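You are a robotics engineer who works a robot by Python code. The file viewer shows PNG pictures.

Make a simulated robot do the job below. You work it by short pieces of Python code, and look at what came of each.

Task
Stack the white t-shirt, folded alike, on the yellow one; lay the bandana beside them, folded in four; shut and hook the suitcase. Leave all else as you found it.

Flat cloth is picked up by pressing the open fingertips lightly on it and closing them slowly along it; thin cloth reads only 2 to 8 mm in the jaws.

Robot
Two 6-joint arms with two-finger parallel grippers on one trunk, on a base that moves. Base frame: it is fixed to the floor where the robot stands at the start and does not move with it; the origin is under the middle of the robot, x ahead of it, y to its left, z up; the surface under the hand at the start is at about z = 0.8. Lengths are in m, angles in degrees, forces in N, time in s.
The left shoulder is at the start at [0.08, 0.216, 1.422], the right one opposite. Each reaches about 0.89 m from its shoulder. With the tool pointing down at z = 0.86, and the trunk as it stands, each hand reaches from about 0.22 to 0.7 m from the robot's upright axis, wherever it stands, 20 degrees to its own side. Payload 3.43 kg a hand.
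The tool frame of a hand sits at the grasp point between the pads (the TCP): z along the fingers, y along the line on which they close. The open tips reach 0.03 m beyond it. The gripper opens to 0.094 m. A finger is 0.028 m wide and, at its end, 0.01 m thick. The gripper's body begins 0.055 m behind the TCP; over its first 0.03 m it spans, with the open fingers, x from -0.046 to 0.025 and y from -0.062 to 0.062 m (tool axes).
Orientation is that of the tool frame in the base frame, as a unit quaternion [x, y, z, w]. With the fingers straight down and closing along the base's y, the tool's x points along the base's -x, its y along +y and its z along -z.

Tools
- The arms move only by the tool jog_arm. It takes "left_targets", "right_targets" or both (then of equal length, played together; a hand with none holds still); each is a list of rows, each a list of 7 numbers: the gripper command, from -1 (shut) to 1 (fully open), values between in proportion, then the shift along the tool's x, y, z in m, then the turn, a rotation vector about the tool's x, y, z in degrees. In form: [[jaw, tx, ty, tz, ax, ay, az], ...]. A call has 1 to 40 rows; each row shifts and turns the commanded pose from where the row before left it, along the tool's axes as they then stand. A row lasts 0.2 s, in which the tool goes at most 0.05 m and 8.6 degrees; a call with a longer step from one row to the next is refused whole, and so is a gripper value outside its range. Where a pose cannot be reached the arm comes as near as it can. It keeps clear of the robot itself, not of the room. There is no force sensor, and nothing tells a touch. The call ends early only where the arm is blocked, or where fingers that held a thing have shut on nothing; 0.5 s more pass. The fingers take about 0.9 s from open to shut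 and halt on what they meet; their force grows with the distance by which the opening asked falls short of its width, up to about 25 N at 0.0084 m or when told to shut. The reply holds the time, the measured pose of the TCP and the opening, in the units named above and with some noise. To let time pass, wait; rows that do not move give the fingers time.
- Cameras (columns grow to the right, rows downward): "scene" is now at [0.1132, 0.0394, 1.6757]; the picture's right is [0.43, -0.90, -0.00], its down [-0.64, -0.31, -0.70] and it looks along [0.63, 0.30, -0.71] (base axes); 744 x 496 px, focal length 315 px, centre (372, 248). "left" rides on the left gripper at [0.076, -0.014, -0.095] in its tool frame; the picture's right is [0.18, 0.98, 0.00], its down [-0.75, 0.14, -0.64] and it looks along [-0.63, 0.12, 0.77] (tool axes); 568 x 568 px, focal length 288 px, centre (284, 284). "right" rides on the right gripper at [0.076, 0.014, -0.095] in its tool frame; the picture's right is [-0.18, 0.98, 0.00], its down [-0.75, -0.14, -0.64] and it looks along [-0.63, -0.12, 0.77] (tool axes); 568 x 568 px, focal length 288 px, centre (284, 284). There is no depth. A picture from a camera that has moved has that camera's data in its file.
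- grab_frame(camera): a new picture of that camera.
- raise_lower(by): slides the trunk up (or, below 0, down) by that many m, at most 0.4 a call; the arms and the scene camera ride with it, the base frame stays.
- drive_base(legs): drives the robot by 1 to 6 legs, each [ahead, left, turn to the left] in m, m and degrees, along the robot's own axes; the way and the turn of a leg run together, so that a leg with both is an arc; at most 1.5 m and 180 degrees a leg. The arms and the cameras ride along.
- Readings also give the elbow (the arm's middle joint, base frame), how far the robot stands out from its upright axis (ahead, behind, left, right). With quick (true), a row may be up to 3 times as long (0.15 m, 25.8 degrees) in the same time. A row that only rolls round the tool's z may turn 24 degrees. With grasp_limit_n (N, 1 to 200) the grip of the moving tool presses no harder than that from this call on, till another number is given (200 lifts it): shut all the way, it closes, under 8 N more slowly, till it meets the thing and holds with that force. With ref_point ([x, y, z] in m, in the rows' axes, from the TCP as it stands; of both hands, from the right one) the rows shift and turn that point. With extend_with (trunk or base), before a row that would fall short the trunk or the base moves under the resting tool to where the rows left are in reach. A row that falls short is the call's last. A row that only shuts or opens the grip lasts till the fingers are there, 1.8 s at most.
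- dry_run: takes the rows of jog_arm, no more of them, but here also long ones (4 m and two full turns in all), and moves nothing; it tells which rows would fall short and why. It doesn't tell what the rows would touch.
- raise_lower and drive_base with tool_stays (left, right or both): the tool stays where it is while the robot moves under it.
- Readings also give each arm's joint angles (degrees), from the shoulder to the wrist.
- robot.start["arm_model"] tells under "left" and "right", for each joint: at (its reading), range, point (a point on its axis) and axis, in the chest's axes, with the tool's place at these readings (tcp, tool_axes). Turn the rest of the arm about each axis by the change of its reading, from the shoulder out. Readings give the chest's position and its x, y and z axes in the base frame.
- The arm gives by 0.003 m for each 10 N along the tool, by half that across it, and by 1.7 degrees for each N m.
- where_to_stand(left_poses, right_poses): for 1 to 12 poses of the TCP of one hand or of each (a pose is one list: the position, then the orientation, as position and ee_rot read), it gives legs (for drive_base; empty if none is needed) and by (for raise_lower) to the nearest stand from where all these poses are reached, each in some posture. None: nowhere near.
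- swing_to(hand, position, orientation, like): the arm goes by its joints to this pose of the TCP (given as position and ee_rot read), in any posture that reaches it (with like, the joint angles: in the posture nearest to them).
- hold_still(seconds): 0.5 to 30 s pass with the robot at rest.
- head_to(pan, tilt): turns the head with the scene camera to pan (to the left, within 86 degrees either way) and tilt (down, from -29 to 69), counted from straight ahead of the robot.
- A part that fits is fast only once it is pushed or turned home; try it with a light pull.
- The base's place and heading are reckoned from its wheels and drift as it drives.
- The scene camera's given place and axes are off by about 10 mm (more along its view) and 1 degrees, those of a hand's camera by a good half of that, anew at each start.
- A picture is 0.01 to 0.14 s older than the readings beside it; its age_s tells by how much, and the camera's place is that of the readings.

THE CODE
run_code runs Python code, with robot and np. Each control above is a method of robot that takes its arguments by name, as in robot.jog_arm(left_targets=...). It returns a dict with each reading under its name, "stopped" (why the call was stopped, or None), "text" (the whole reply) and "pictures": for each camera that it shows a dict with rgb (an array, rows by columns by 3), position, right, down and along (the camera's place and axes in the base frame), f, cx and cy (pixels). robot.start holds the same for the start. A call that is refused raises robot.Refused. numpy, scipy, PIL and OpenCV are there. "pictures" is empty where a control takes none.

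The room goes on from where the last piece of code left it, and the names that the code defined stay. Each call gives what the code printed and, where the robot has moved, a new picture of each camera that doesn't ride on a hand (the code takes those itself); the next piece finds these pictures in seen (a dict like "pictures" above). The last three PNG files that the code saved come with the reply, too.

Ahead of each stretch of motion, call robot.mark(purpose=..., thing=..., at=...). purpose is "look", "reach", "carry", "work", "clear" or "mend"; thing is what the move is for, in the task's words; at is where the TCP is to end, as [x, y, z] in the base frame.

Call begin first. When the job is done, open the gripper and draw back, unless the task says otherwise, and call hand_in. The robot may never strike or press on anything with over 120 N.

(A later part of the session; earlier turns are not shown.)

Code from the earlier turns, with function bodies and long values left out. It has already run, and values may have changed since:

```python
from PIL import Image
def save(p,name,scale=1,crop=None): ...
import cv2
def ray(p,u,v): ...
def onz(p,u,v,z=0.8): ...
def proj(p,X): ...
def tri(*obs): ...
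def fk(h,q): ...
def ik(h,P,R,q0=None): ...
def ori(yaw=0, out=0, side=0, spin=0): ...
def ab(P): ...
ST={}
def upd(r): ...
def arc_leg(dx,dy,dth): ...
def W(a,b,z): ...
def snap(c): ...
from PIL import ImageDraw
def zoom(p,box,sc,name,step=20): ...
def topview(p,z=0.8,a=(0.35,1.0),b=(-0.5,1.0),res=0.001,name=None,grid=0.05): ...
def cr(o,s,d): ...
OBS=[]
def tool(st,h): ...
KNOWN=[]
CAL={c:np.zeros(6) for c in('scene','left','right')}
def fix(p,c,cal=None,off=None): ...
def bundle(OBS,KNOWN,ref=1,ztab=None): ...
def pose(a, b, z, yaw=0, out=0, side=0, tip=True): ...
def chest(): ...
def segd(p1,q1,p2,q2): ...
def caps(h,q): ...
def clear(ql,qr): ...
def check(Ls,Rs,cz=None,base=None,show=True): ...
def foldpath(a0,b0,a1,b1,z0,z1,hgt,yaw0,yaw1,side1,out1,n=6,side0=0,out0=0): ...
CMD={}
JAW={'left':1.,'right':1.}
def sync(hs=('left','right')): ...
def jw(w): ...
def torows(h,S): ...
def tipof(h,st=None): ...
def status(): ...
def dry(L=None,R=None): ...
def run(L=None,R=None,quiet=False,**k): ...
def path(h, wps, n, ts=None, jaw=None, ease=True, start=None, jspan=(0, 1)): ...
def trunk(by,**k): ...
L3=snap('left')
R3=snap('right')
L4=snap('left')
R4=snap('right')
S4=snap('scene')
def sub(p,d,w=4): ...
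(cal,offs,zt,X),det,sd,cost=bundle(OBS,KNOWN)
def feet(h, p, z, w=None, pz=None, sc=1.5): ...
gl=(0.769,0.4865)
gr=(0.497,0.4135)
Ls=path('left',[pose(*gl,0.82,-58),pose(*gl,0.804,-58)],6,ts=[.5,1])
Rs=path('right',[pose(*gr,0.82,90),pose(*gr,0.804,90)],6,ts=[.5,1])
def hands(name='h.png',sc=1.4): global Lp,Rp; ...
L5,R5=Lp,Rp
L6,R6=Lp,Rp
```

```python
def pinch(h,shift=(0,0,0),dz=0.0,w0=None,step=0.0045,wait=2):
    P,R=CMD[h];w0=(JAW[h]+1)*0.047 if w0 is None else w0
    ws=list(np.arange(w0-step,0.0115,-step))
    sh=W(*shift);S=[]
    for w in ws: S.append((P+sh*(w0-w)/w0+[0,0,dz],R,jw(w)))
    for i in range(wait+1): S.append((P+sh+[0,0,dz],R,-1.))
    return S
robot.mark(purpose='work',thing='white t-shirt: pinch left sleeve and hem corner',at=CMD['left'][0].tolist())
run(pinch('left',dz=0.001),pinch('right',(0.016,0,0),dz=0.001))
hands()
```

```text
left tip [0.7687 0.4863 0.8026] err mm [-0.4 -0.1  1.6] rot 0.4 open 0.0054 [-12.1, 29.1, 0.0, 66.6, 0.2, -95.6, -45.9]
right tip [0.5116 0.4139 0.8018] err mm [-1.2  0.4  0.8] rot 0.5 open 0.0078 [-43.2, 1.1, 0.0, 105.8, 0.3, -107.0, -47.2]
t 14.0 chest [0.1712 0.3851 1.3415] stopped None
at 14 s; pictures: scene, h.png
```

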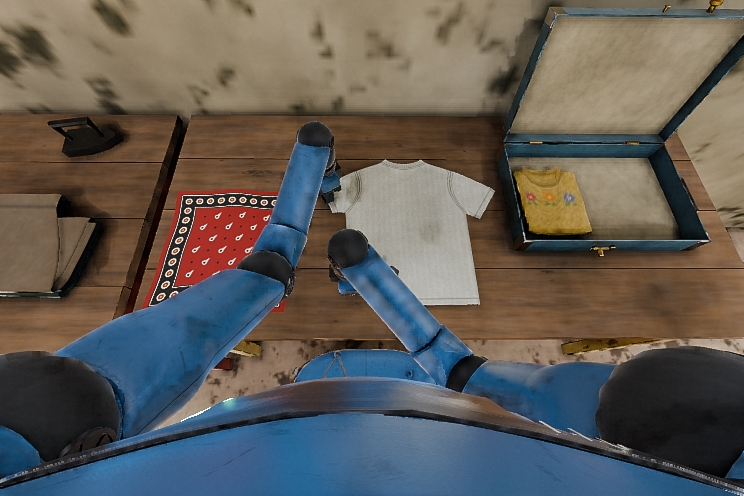

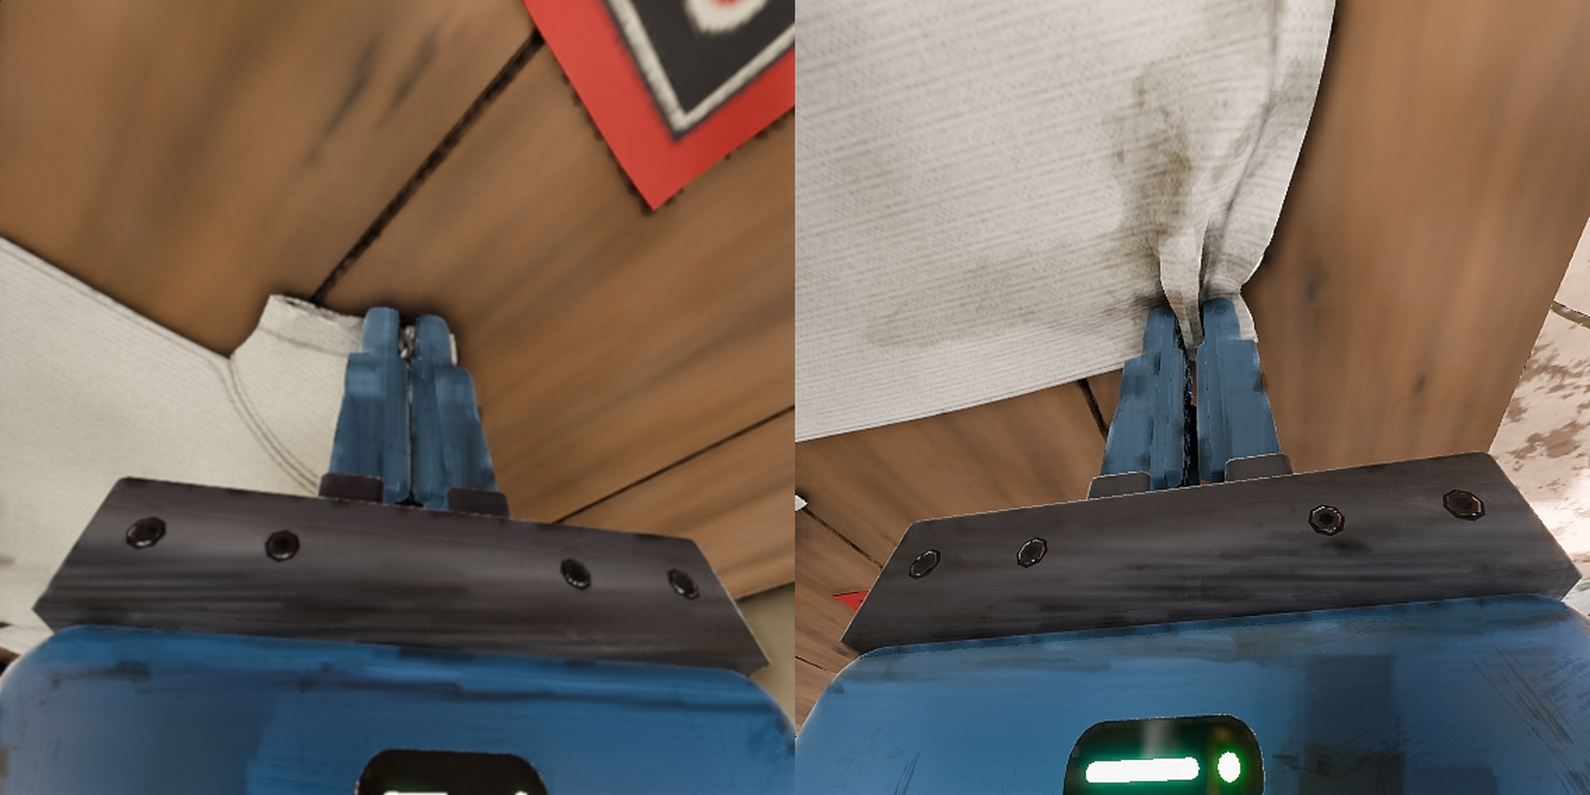

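```python
(cal,offs,zt,X),det,sd,cost=bundle(OBS,KNOWN,ztab=0.804)
print(cal,zt,cost);CAL.update(cal);PTS={k:ab(v) for k,v in X.items()}
for k,v in PTS.items(): print(k,v)
def scene():
    global Sp
    Sp=fix(snap('scene'),'scene');return Sp
scene();topview(Sp,0.804,(0.40,0.95),(-0.05,0.60),0.0006,'t.png')
for k,v in sub(Sp,dict(hemR=(480,305),slvR1=(495,191),slvR2=(480,219),pitR=(466,215),neckL=(386,159),neckR=(422,159),pitL=(346,212)),3).items(): print(k,ab(onz(Sp,*v,0.804)))
```

```text
{'scene': array([ 0.0053, -0.0141,  0.0059, -0.0059,  0.0142, -0.    ]), 'left': array([ 0.    , -0.0011, -0.0032,  0.0002, -0.0054,  0.0009]), 'right': array([ 0.0007,  0.0021, -0.001 ,  0.0009, -0.0036,  0.0024])} 0.8041231993480977 45.06811030545455
BRt [ 0.9229 -0.4926  0.8567]
FLt [ 0.6086 -0.0141  0.8592]
FRt [ 0.6065 -0.4845  0.8593]
blue [ 0.7585 -0.1894  0.821 ]
htip [ 0.5787 -0.2178  0.834 ]
knob [ 1.012  -0.3541  1.1799]
lidL [ 0.9712 -0.0167  1.176 ]
lidR [ 0.9818 -0.4854  1.167 ]
orange [ 0.7612 -0.1331  0.8227]
pin [ 1.003  -0.252   1.1721]
pink [ 0.7606 -0.0794  0.8242]
t_FLb [ 0.6074 -0.0143  0.8034]
t_FRb [ 0.6038 -0.4829  0.804 ]
t_bc [0.7921 0.5705 0.803 ]
t_d00 [0.7579 0.6065 0.8039]
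t_d01 [0.7571 0.6369 0.8042]
t_d02 [0.7583 0.6669 0.8042]
t_d03 [0.7622 0.6977 0.8042]
t_d10 [0.7269 0.6069 0.8044]
t_d20 [0.6966 0.6061 0.804 ]
t_d30 [0.666  0.6042 0.8042]
t_hemL [0.4593 0.4222 0.8037]
t_hemR [0.4552 0.0881 0.8041]
t_neckL [0.9118 0.3064 0.8043]
t_neckR [0.9105 0.2007 0.8042]
t_pitL [0.7212 0.4217 0.8037]
t_pitR [0.7197 0.086  0.8041]
t_seamL [0.8685 0.3948 0.8048]
t_slvL1 [0.797  0.514  0.8056]
t_slvL2 [0.7055 0.457  0.8065]
t_slvR1 [ 0.7955 -0.0079  0.8044]
t_slvR2 [0.7048 0.0498 0.8041]
yFL [ 0.8429 -0.0476  0.8283]
yFR [ 0.8468 -0.2286  0.8185]
yNL [ 0.6562 -0.0537  0.815 ]
yNR [ 0.6549 -0.2248  0.8193]
ycL [ 0.8628 -0.0808  0.8237]
ycR [ 0.8712 -0.1879  0.8127]
hemR [0.4624 0.1014 0.804 ]
slvR1 [0.7942 0.0075 0.804 ]
slvR2 [0.7028 0.0655 0.804 ]
pitR [0.7193 0.1012 0.804 ]
neckL [0.9097 0.322  0.804 ]
neckR [0.9089 0.2148 0.804 ]
pitL [0.7236 0.4393 0.804 ]
at 14 s; pictures: t.png
```

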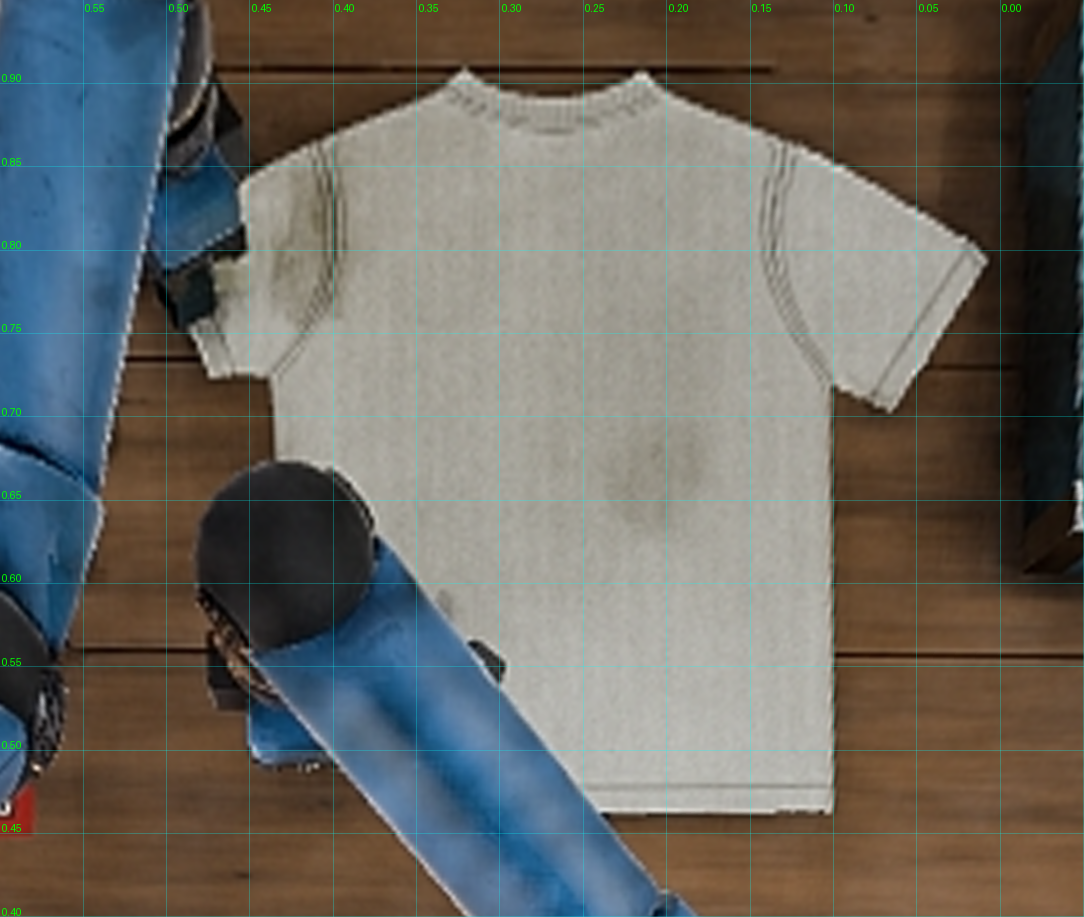

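```python
def arc(h,b1,z1,hgt,n,a1=None,yaw=(0,0),side=(0,0),out=(0,0),start=None,ease=0.5):
    P,R=start or CMD[h];a0,b0,z0=ab(P+0.03*R[:,2]);a1=a0 if a1 is None else a1;S=[]
    for s in np.arange(1,n+1)/n:
        s=(1-ease)*s+ease*(1-np.cos(np.pi*s))/2
        u=(1-np.cos(np.pi*s))/2;li=lambda x:x[0]+(x[1]-x[0])*s
        S.append((*pose(a0+(a1-a0)*u,b0+(b1-b0)*u,z0+(z1-z0)*s+hgt*np.sin(np.pi*s),li(yaw),li(out),li(side)),JAW[h]))
    return S
Ls=arc('left',0.232,0.835,0.095,16,yaw=(-58,-118),out=(0,14),side=(0,4))
Rs=arc('right',0.303,0.828,0.045,16,yaw=(90,90),side=(0,32))
c=check(Ls,Rs,show=False);print(c.max(0),c.min(0))
robot.mark(purpose='work',thing='white t-shirt: fold the left side in',at=Ls[-1][0].tolist())
run(Ls,Rs);hands();scene();topview(Sp,0.806,(0.40,0.95),(-0.05,0.60),0.0006,'t.png');
```

```text
[0.     0.     0.0721] [0.    0.    0.037]
left tip [0.7671 0.232  0.8343] err mm [-1.8  0.1 -0.6] rot 0.3 open 0.0051 [-39.7, 44.7, 0.0, 43.3, -11.9, -80.0, -76.4]
right tip [0.5135 0.3032 0.827 ] err mm [ 0.6  0.1 -1. ] rot 0.3 open 0.0073 [-2.3, -14.3, 0.0, 119.0, 32.8, -101.6, -80.4]
t 17.8 chest [0.1724 0.385  1.3415] stopped None
at 19 s; pictures: scene, h.png, t.png
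```

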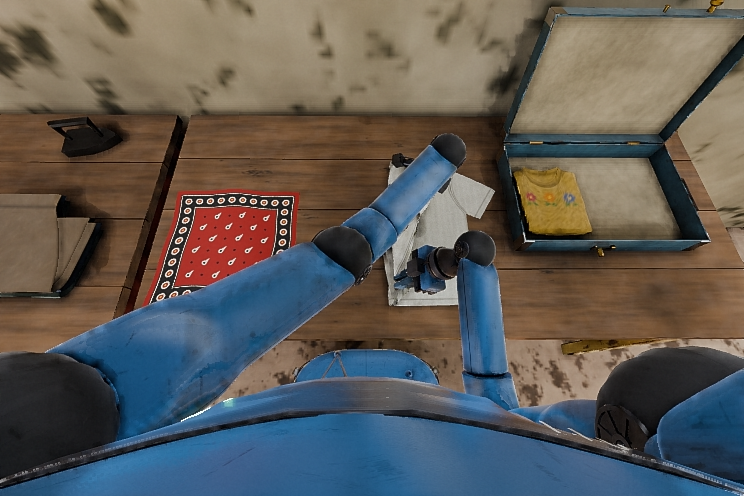

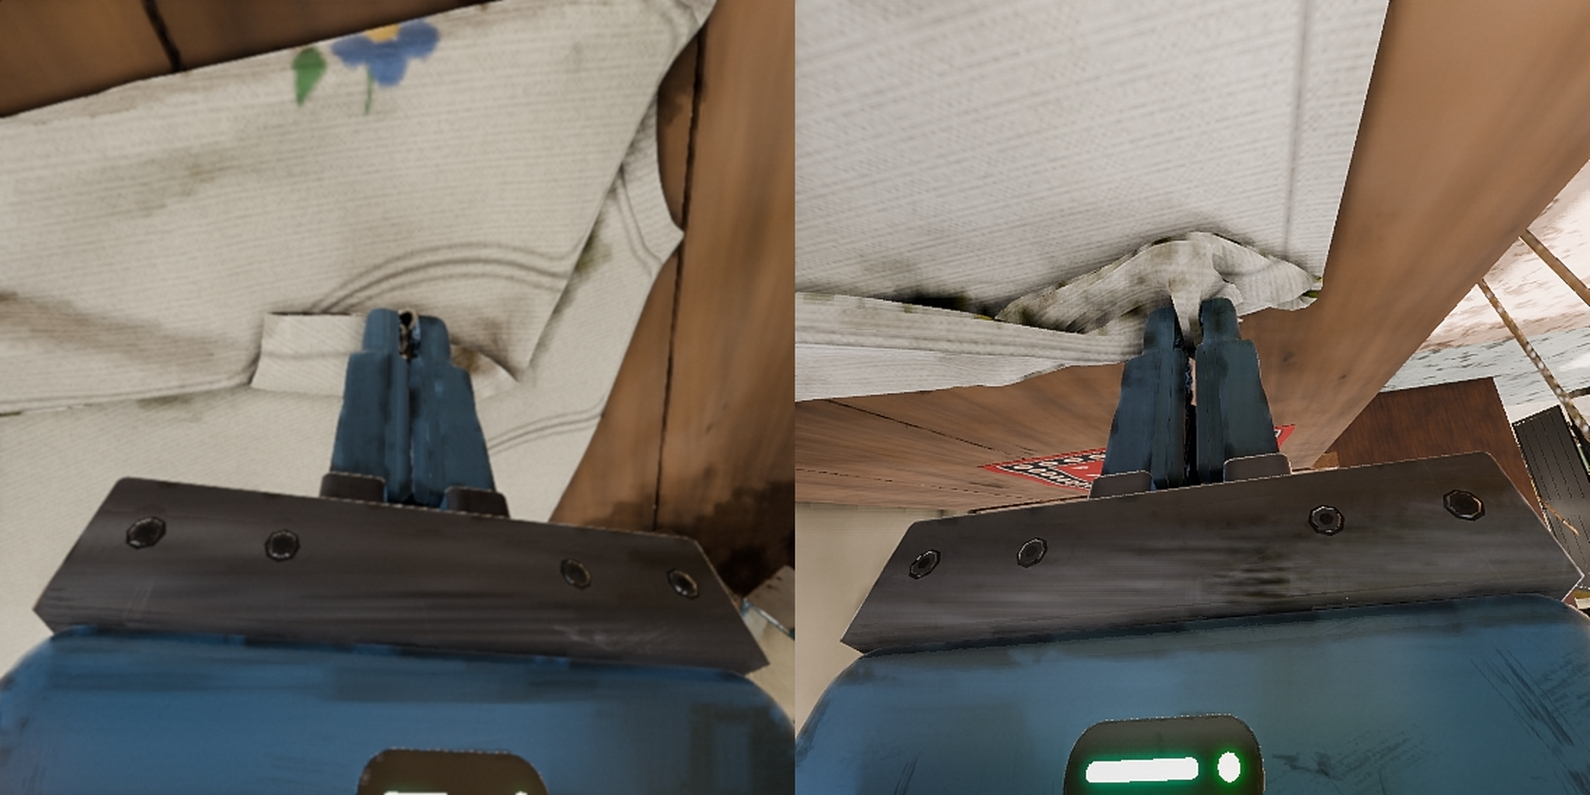

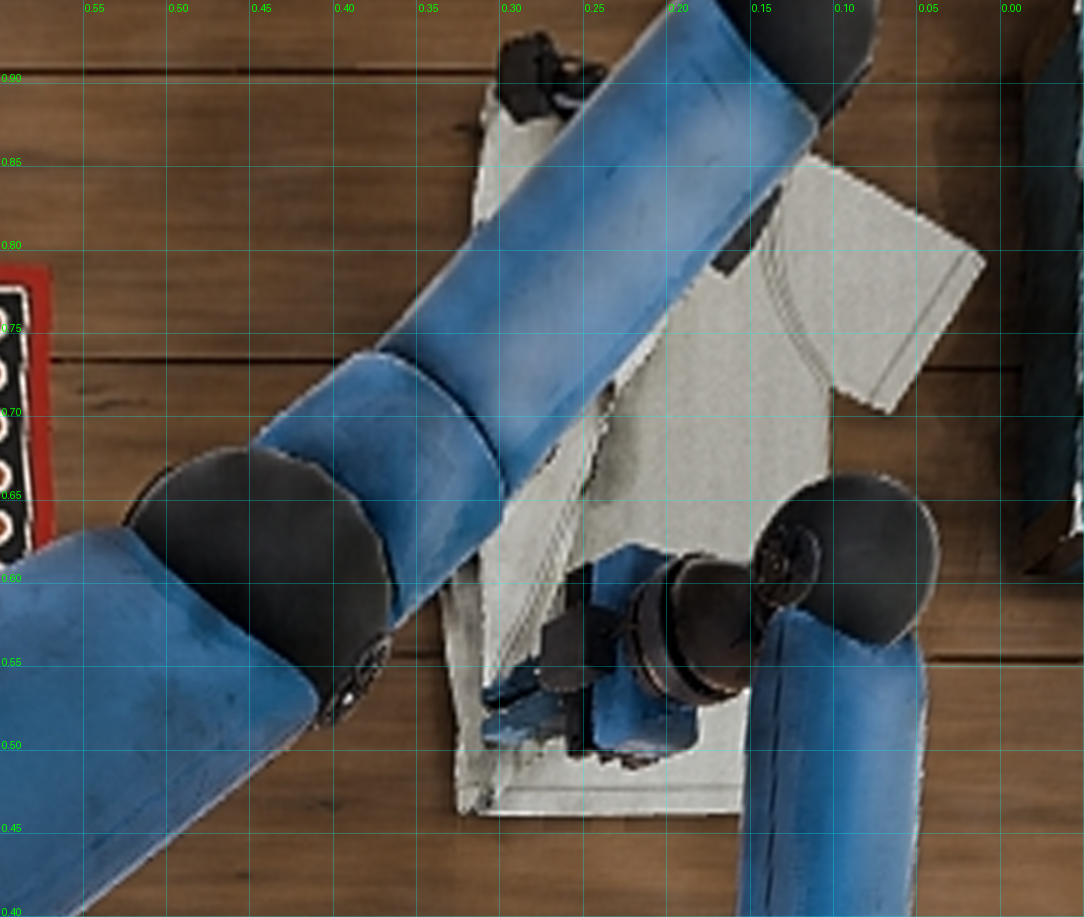

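```python
topview(fix(Lp,'left'),0.81,(0.55,0.95),(0.1,0.40),0.0004,'t.png');
zoom(Lp,(130,150,450,330),4,'a.png');zoom(Rp,(100,130,420,310),4,'b.png')
q=fix(Lp,'left')
for k,v in dict(fold1=(5,85),fold2=(180,40),fold3=(330,3),seam=(404,207),bend=(380,262),pit=(180,275),neckR=(488,168)).items(): print(k,ab(onz(q,*v,0.81)))
```

```text
fold1 [0.6848 0.331  0.81  ]
fold2 [0.7556 0.3245 0.81  ]
fold3 [0.8199 0.3181 0.81  ]
seam [0.8455 0.2148 0.81  ]
bend [0.8253 0.182  0.81  ]
pit [0.703  0.2274 0.81  ]
neckR [0.9011 0.2187 0.81  ]
at 19 s; pictures: t.png, a.png, b.png
```

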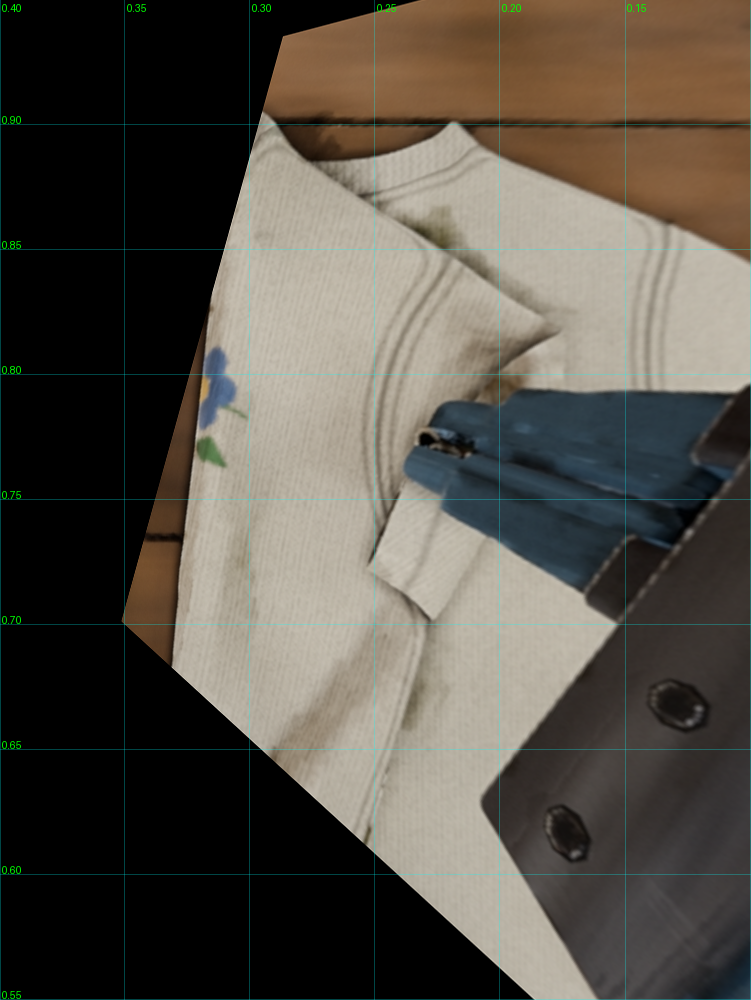

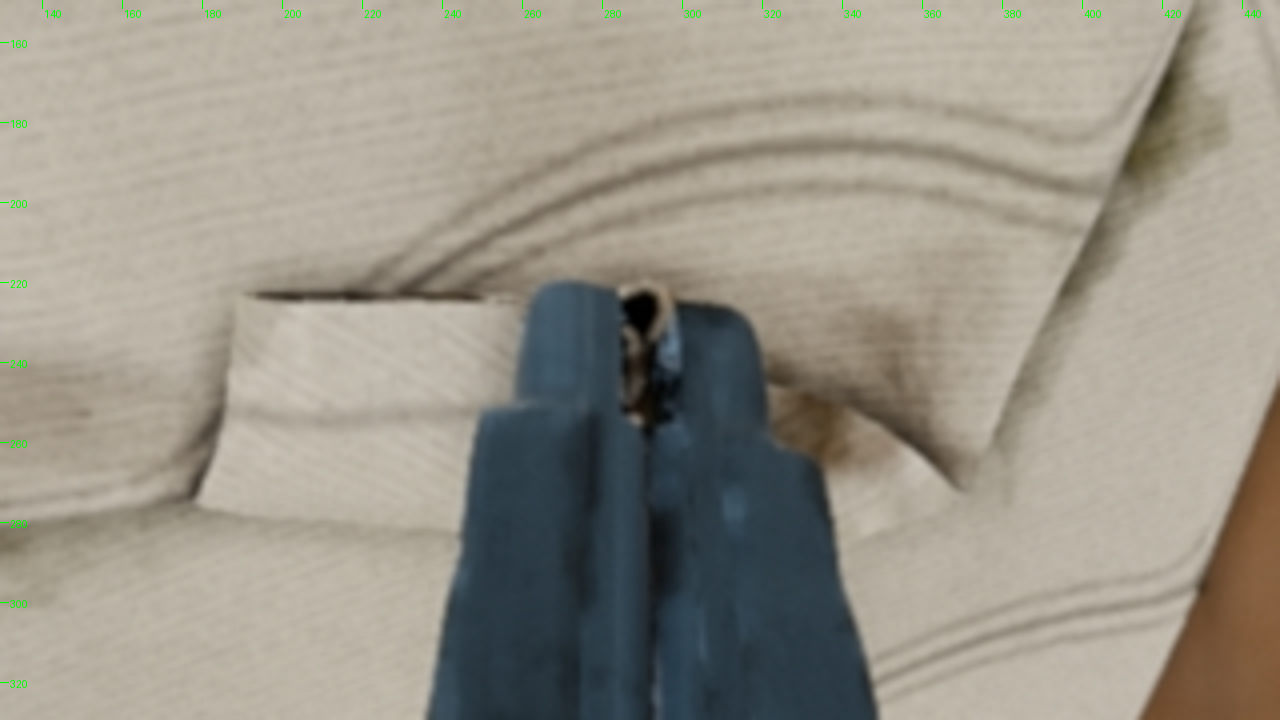

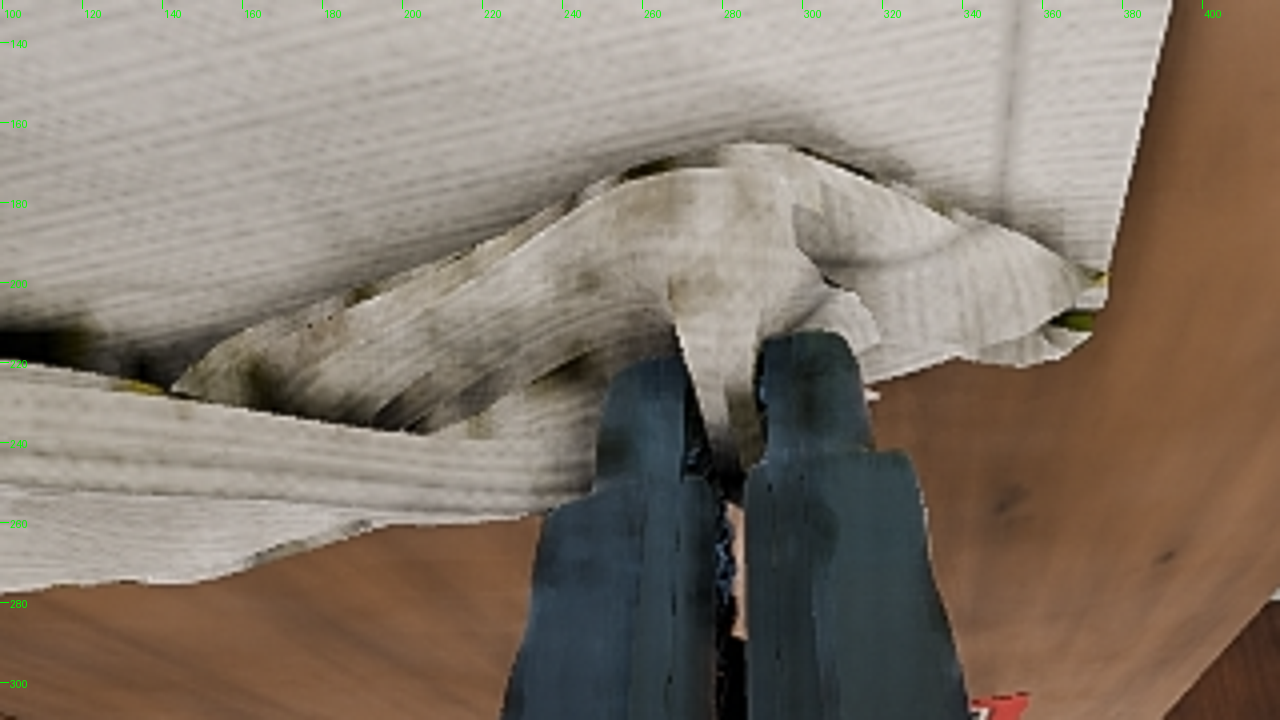

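```python
Ls=path('left',[pose(0.769,0.31,0.885,-105,12,8),pose(0.769,0.405,0.905,-88,8,12)],9)
Rs=path('right',[pose(0.512,0.35,0.843,90,0,36),pose(0.512,0.398,0.848,90,0,42)],9)
c=check(Ls,Rs,show=False);print(c.max(0),c.min(0))
robot.mark(purpose='mend',thing='white t-shirt: roll the left fold back to its line',at=Ls[-1][0].tolist())
run(Ls,Rs);hands();scene();topview(Sp,0.806,(0.40,0.95),(-0.05,0.60),0.0006,'t.png');
```

```text
[0.     0.     0.0841] [0.     0.     0.0731]
left tip [0.7683 0.4059 0.9042] err mm [-0.8  0.9 -0.9] rot 0.3 open 0.0051 [-26.5, 33.2, 0.0, 76.7, -15.1, -107.6, -65.5]
right tip [0.5118 0.3984 0.8472] err mm [-0.   0.3 -0.9] rot 0.4 open 0.0073 [-15.4, -13.1, 0.0, 117.1, 40.6, -90.7, -69.4]
t 21.1 chest [0.1722 0.3852 1.3415] stopped None
at 22 s; pictures: scene, h.png, t.png
```

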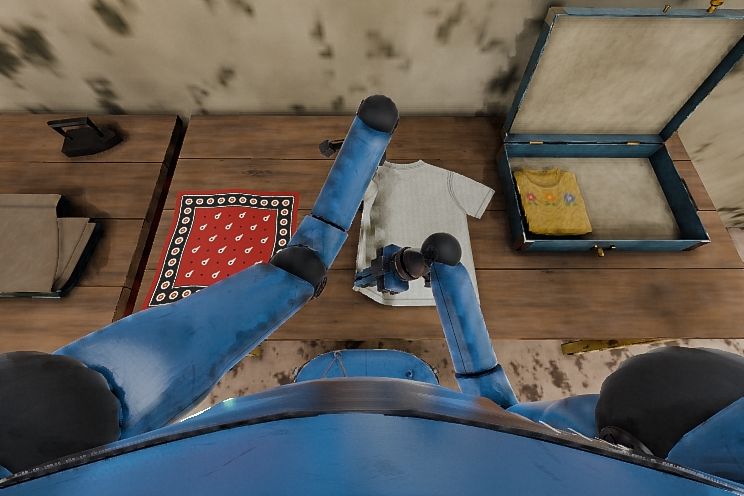

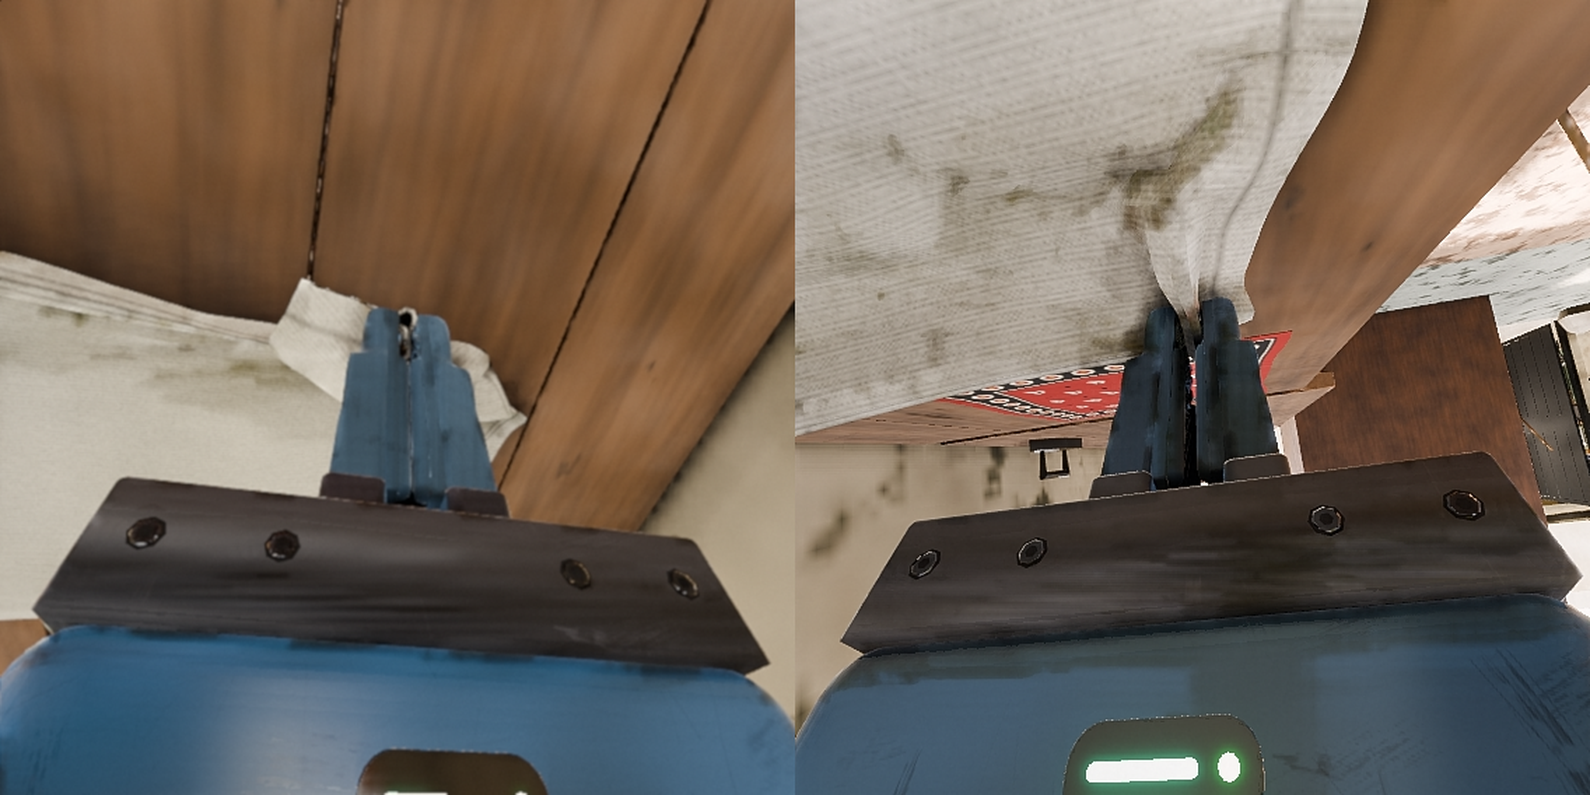

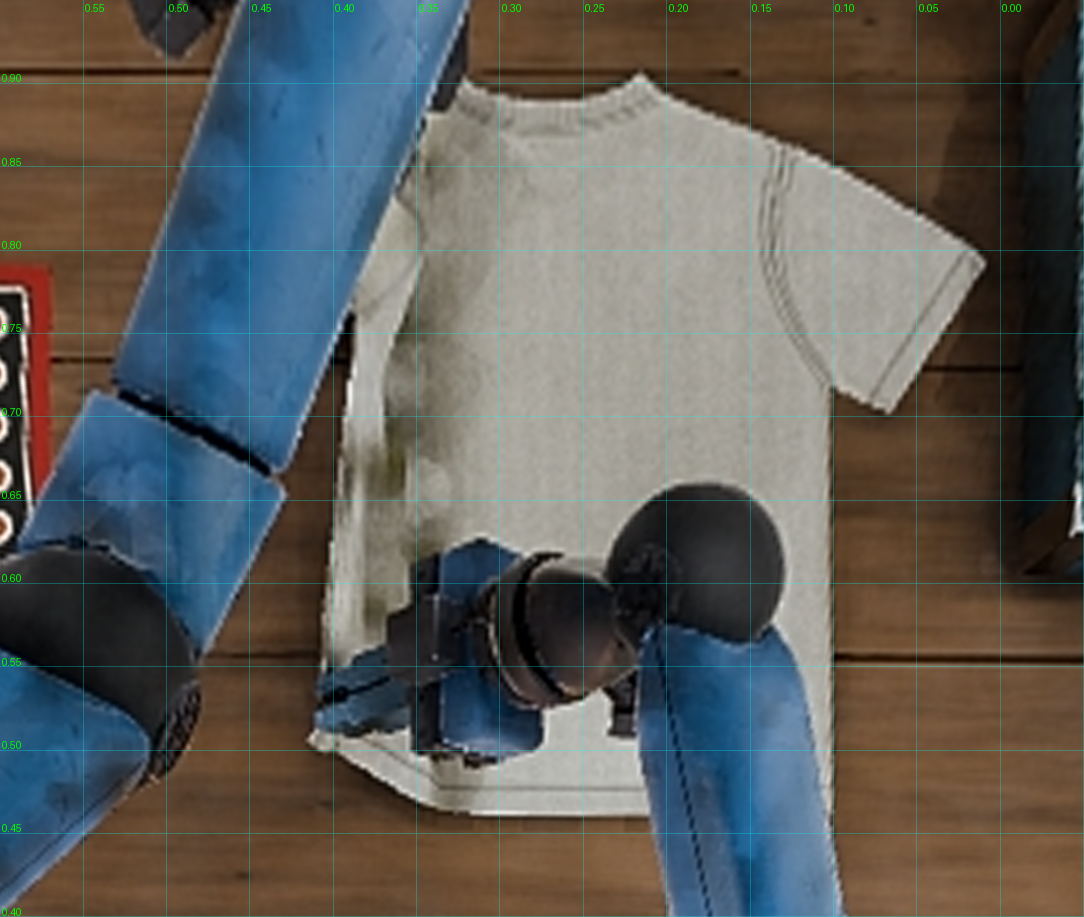

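```python
def unpinch(h,w1,shift=(0,0,0),n=4,start=None,dz=0.):
    P,R=start or CMD[h];sh=W(*shift)
    return [(P+(sh+[0,0,dz])*(i+1)/n,R,jw(0.008+(w1-0.008)*(i+1)/n)) for i in range(n)]
Ls=path('left',[pose(0.769,0.465,0.865,-70,3,4),pose(0.769,0.499,0.804,-58)],9)
Rs=path('right',[pose(0.512,0.418,0.83,90,0,20),pose(0.512,0.427,0.8035,90)],9)
Ls+=unpinch('left',0.044,start=Ls[-1][:2]);Rs+=unpinch('right',0.044,(-0.016,0,0),start=Rs[-1][:2])
Ls+=[Ls[-1]];Rs+=[Rs[-1]]
JAW['left']=JAW['right']=jw(0.044)
Ls+=path('left',[pose(0.769,0.499,0.825,-50),pose(0.757,0.485,0.835,32)],14,ts=[.2,1],start=Ls[-1][:2],jaw=jw(0.036),jspan=(.5,.65))
Rs+=path('right',[pose(0.496,0.427,0.825,82),pose(0.484,0.412,0.835,0)],14,ts=[.2,1],start=Rs[-1][:2],jaw=jw(0.036),jspan=(.5,.65))
c=check(Ls,Rs,show=False);print(c.max(0),c.min(0))
for h,S in(('left',Ls),('right',Rs)): print(max(np.linalg.norm(r[4:]) for r in torows(h,S)))
```

```text
[0.     0.     0.0825] [0.     0.     0.0273]
9.975228612419734
9.975228612419748
at 22 s; pictures: none, as the robot has not moved
```

```python
Ls=Ls[:14];Rs=Rs[:14]
Ls+=path('left',[pose(0.769,0.499,0.825,-46),pose(0.757,0.485,0.835,32)],16,ts=[.133,1],start=Ls[-1][:2],jaw=jw(0.036),jspan=(.5,.62))
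Rs+=path('right',[pose(0.496,0.427,0.825,78),pose(0.484,0.412,0.835,0)],16,ts=[.133,1],start=Rs[-1][:2],jaw=jw(0.036),jspan=(.5,.62))
for h,S in(('left',Ls),('right',Rs)): print(max(np.linalg.norm(r[4:]) for r in torows(h,S)))
robot.mark(purpose='mend',thing='white t-shirt: lay the flap back and grip across its edge',at=Ls[-1][0].tolist())
run(Ls,Rs);hands();scene();topview(Sp,0.804,(0.40,0.95),(-0.05,0.60),0.0006,'t.png');
Image.fromarray(np.hstack([feet('left',Lp,.804),feet('right',Rp,.804)])).save('h.png')
```

```text
7.67219107625014
7.672191076250148
left tip [0.7565 0.4852 0.8349] err mm [-0.4  0.2 -0.1] rot 0.5 open 0.0362 [-12.7, 27.3, 0.0, 75.4, -0.1, -102.9, 44.5]
right tip [0.484  0.4123 0.8342] err mm [ 0.   0.1 -0.8] rot 0.5 open 0.0365 [-46.3, -1.2, 0.0, 114.4, 0.4, -113.0, 45.9]
t 28.3 chest [0.1724 0.3851 1.3415] stopped None
at 28 s; pictures: scene, t.png, h.png
```

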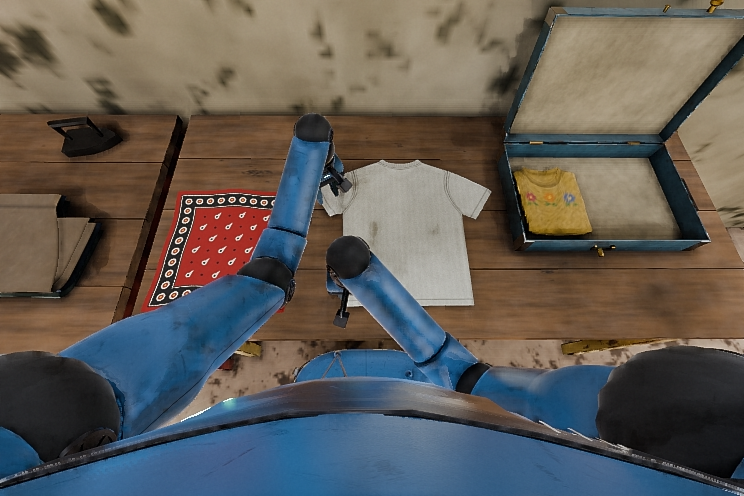

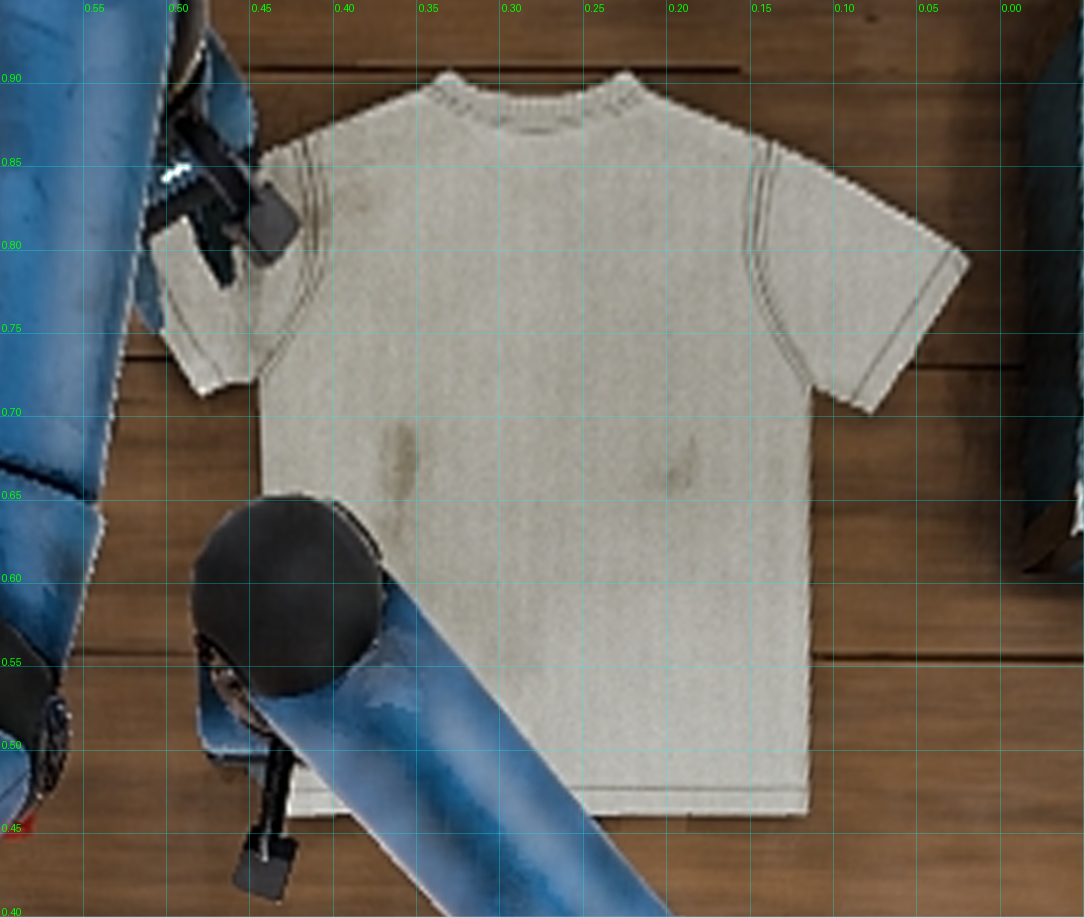

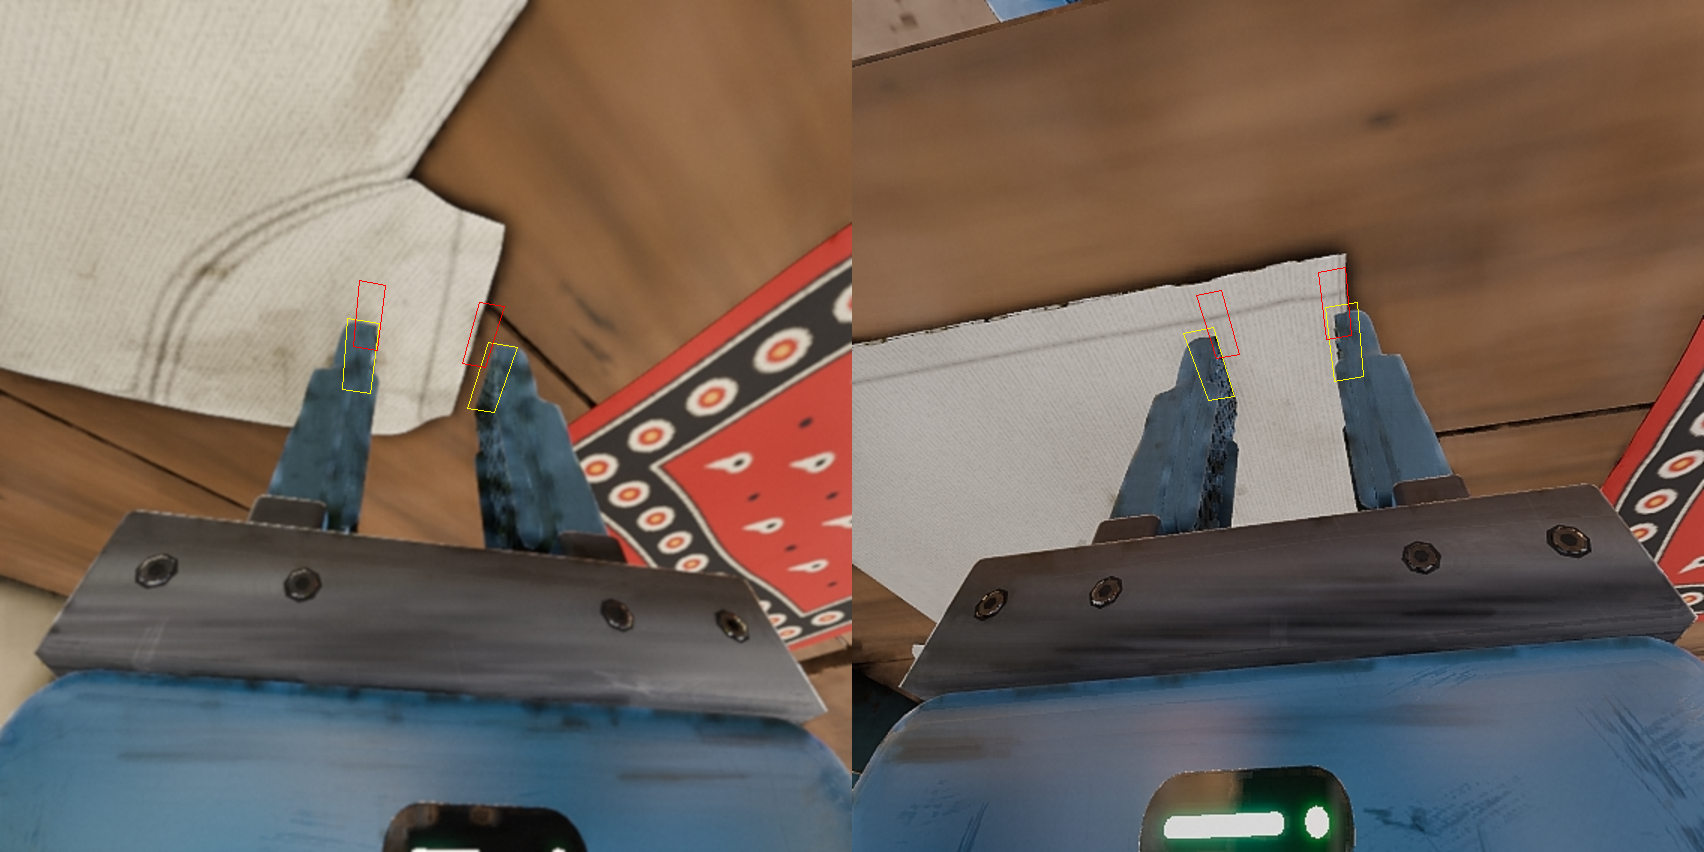

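```python
def px(h,p,u,v,z=0.804,sc=1.): return ab(onz(fix(p,h),u/sc,v/sc,z))
print(px('left',Lp,505,226,sc=1.5),px('left',Lp,452,414,sc=1.5),px('left',Lp,410,178,sc=1.5),px('right',Rp,1346-852,254,sc=1.5),px('right',Rp,1353-852,495,sc=1.5))
gl=(0.7625,0.4775);gr=(0.486,0.4115)
robot.mark(purpose='work',thing='white t-shirt: pinch left sleeve and hem corner',at=pose(*gl,0.801,32)[0].tolist())
Ls=path('left',[pose(*gl,0.817,32),pose(*gl,0.801,32)],5,ts=[.5,1])
Rs=path('right',[pose(*gr,0.817,0),pose(*gr,0.8008,0)],5,ts=[.5,1])
def pinch(h,shift=(0,0,0),dz=0.0,step=0.0045,wait=2,start=None):
    P,R=start or CMD[h];w0=(JAW[h]+1)*0.047
    ws=list(np.arange(w0-step,0.0115,-step))
    sh=W(*shift);S=[]
    for w in ws: S.append((P+sh*(w0-w)/w0+[0,0,dz],R,jw(w)))
    for i in range(wait+1): S.append((P+sh+[0,0,dz],R,-1.))
    return S
Ls+=[Ls[-1]]+pinch('left',(0.53*0.012,-0.848*0.012,0),start=Ls[-1][:2]);Rs+=[Rs[-1]]+pinch('right',(0,-0.012,0),start=Rs[-1][:2])
run(Ls,Rs);hands();scene();topview(Sp,0.804,(0.40,0.95),(-0.05,0.60),0.0006,'t.png');
```

```text
[0.7103 0.4797 0.804 ] [0.7815 0.5236 0.804 ] [0.7211 0.446  0.804 ] [0.4652 0.4412 0.804 ] [0.5954 0.4339 0.804 ]
left tip [0.7681 0.4689 0.8028] err mm [-0.9  1.5  1.8] rot 0.3 open 0.0051 [-14.1, 29.8, 0.0, 65.5, -0.1, -95.1, 46.1]
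right tip [0.4854 0.401  0.802 ] err mm [-0.6  1.3  1.2] rot 0.5 open 0.0046 [-44.7, -3.5, 0.0, 110.9, 0.3, -107.1, 44.1]
t 31.2 chest [0.1713 0.3855 1.3415] stopped None
at 31 s; pictures: scene, h.png, t.png
```

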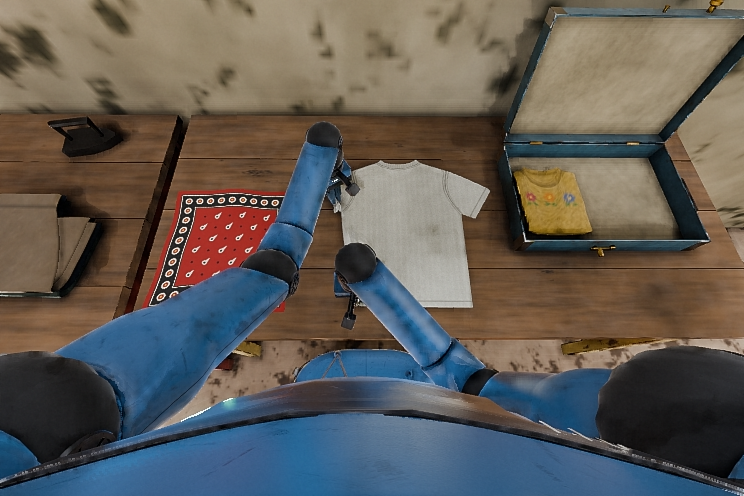

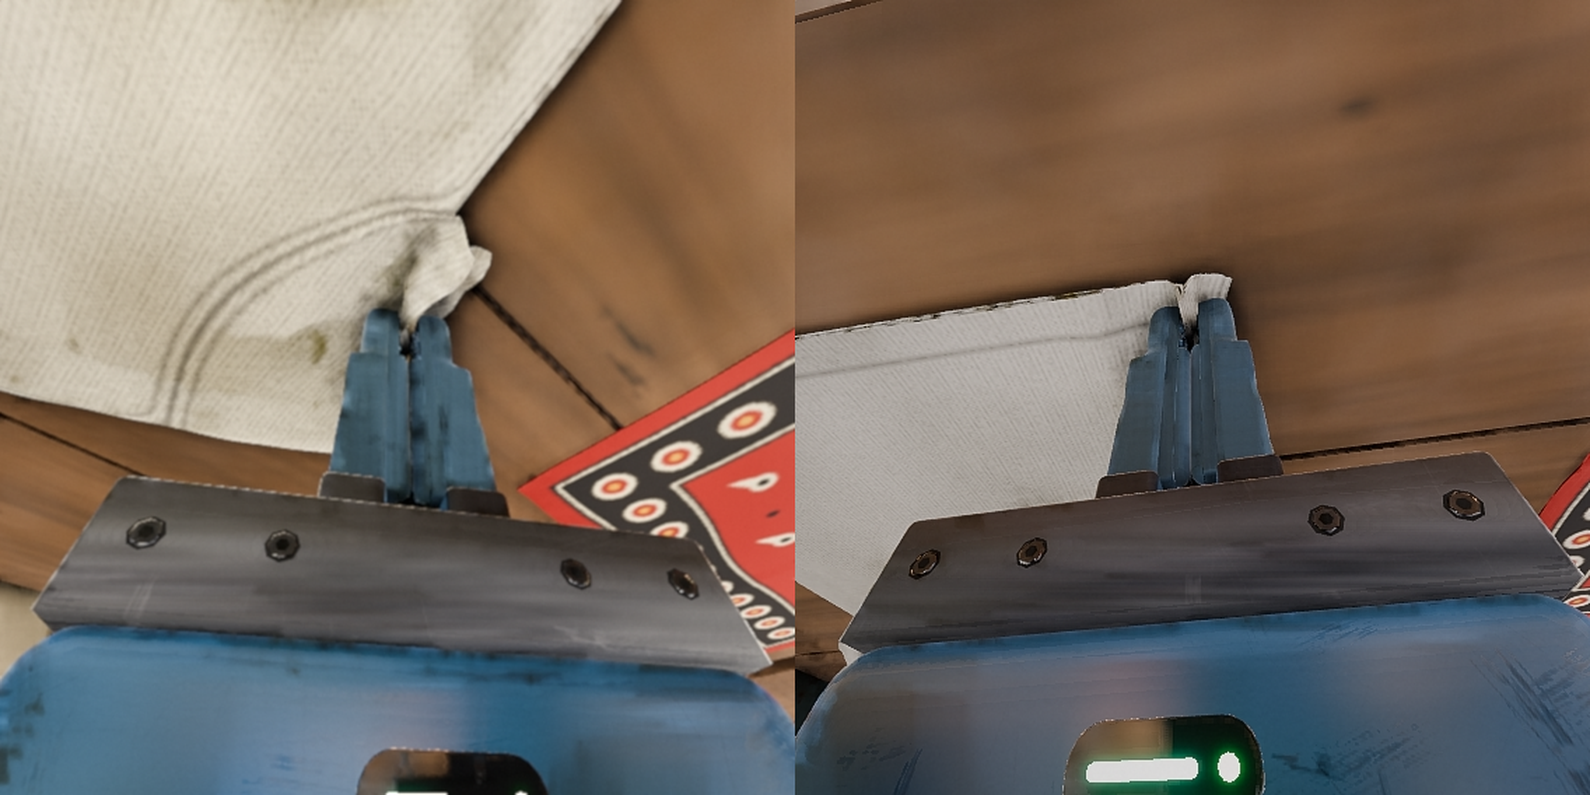

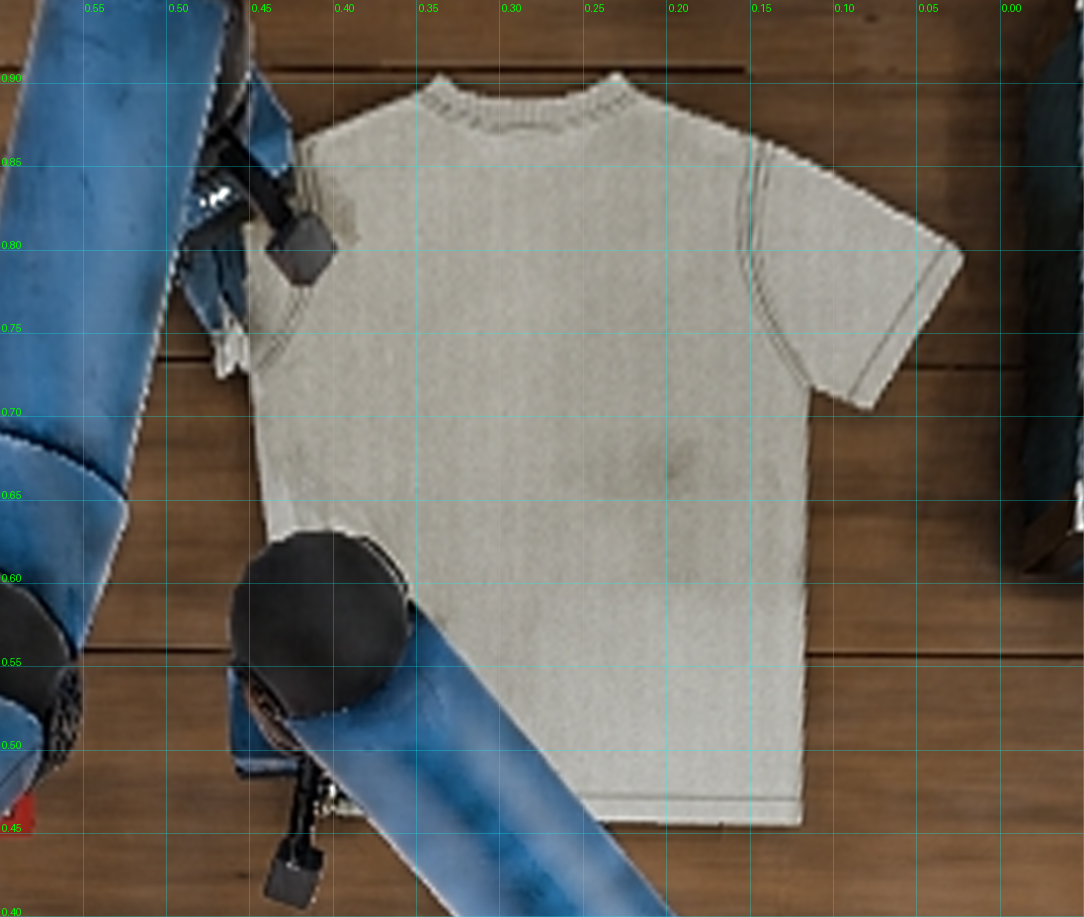

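```python
Ls=arc('left',0.288,0.822,0.072,13,yaw=(32,-30),out=(0,10),side=(0,14))
Rs=arc('right',0.330,0.818,0.026,13,yaw=(0,0),side=(0,28),out=(0,2))
c=check(Ls,Rs,show=False);print(c.max(0),c.min(0))
robot.mark(purpose='work',thing='white t-shirt: fold the left side in',at=Ls[-1][0].tolist())
run(Ls,Rs);hands();scene();topview(Sp,0.806,(0.40,0.95),(-0.05,0.60),0.0006,'t.png');
```

```text
[0.     0.     0.0772] [0.     0.     0.0467]
left tip [0.7679 0.288  0.8222] err mm [-0.9  0.1  0.2] rot 0.4 open 0.0049 [-37.5, 47.0, 0.0, 36.2, -17.0, -84.3, 10.6]
right tip [0.4859 0.3302 0.8166] err mm [-0.1  0.  -1.5] rot 0.4 open 0.0043 [-12.6, -19.3, 0.0, 122.5, 27.3, -94.2, 16.1]
t 34.2 chest [0.1725 0.3847 1.3415] stopped None
at 34 s; pictures: scene, h.png, t.png
```

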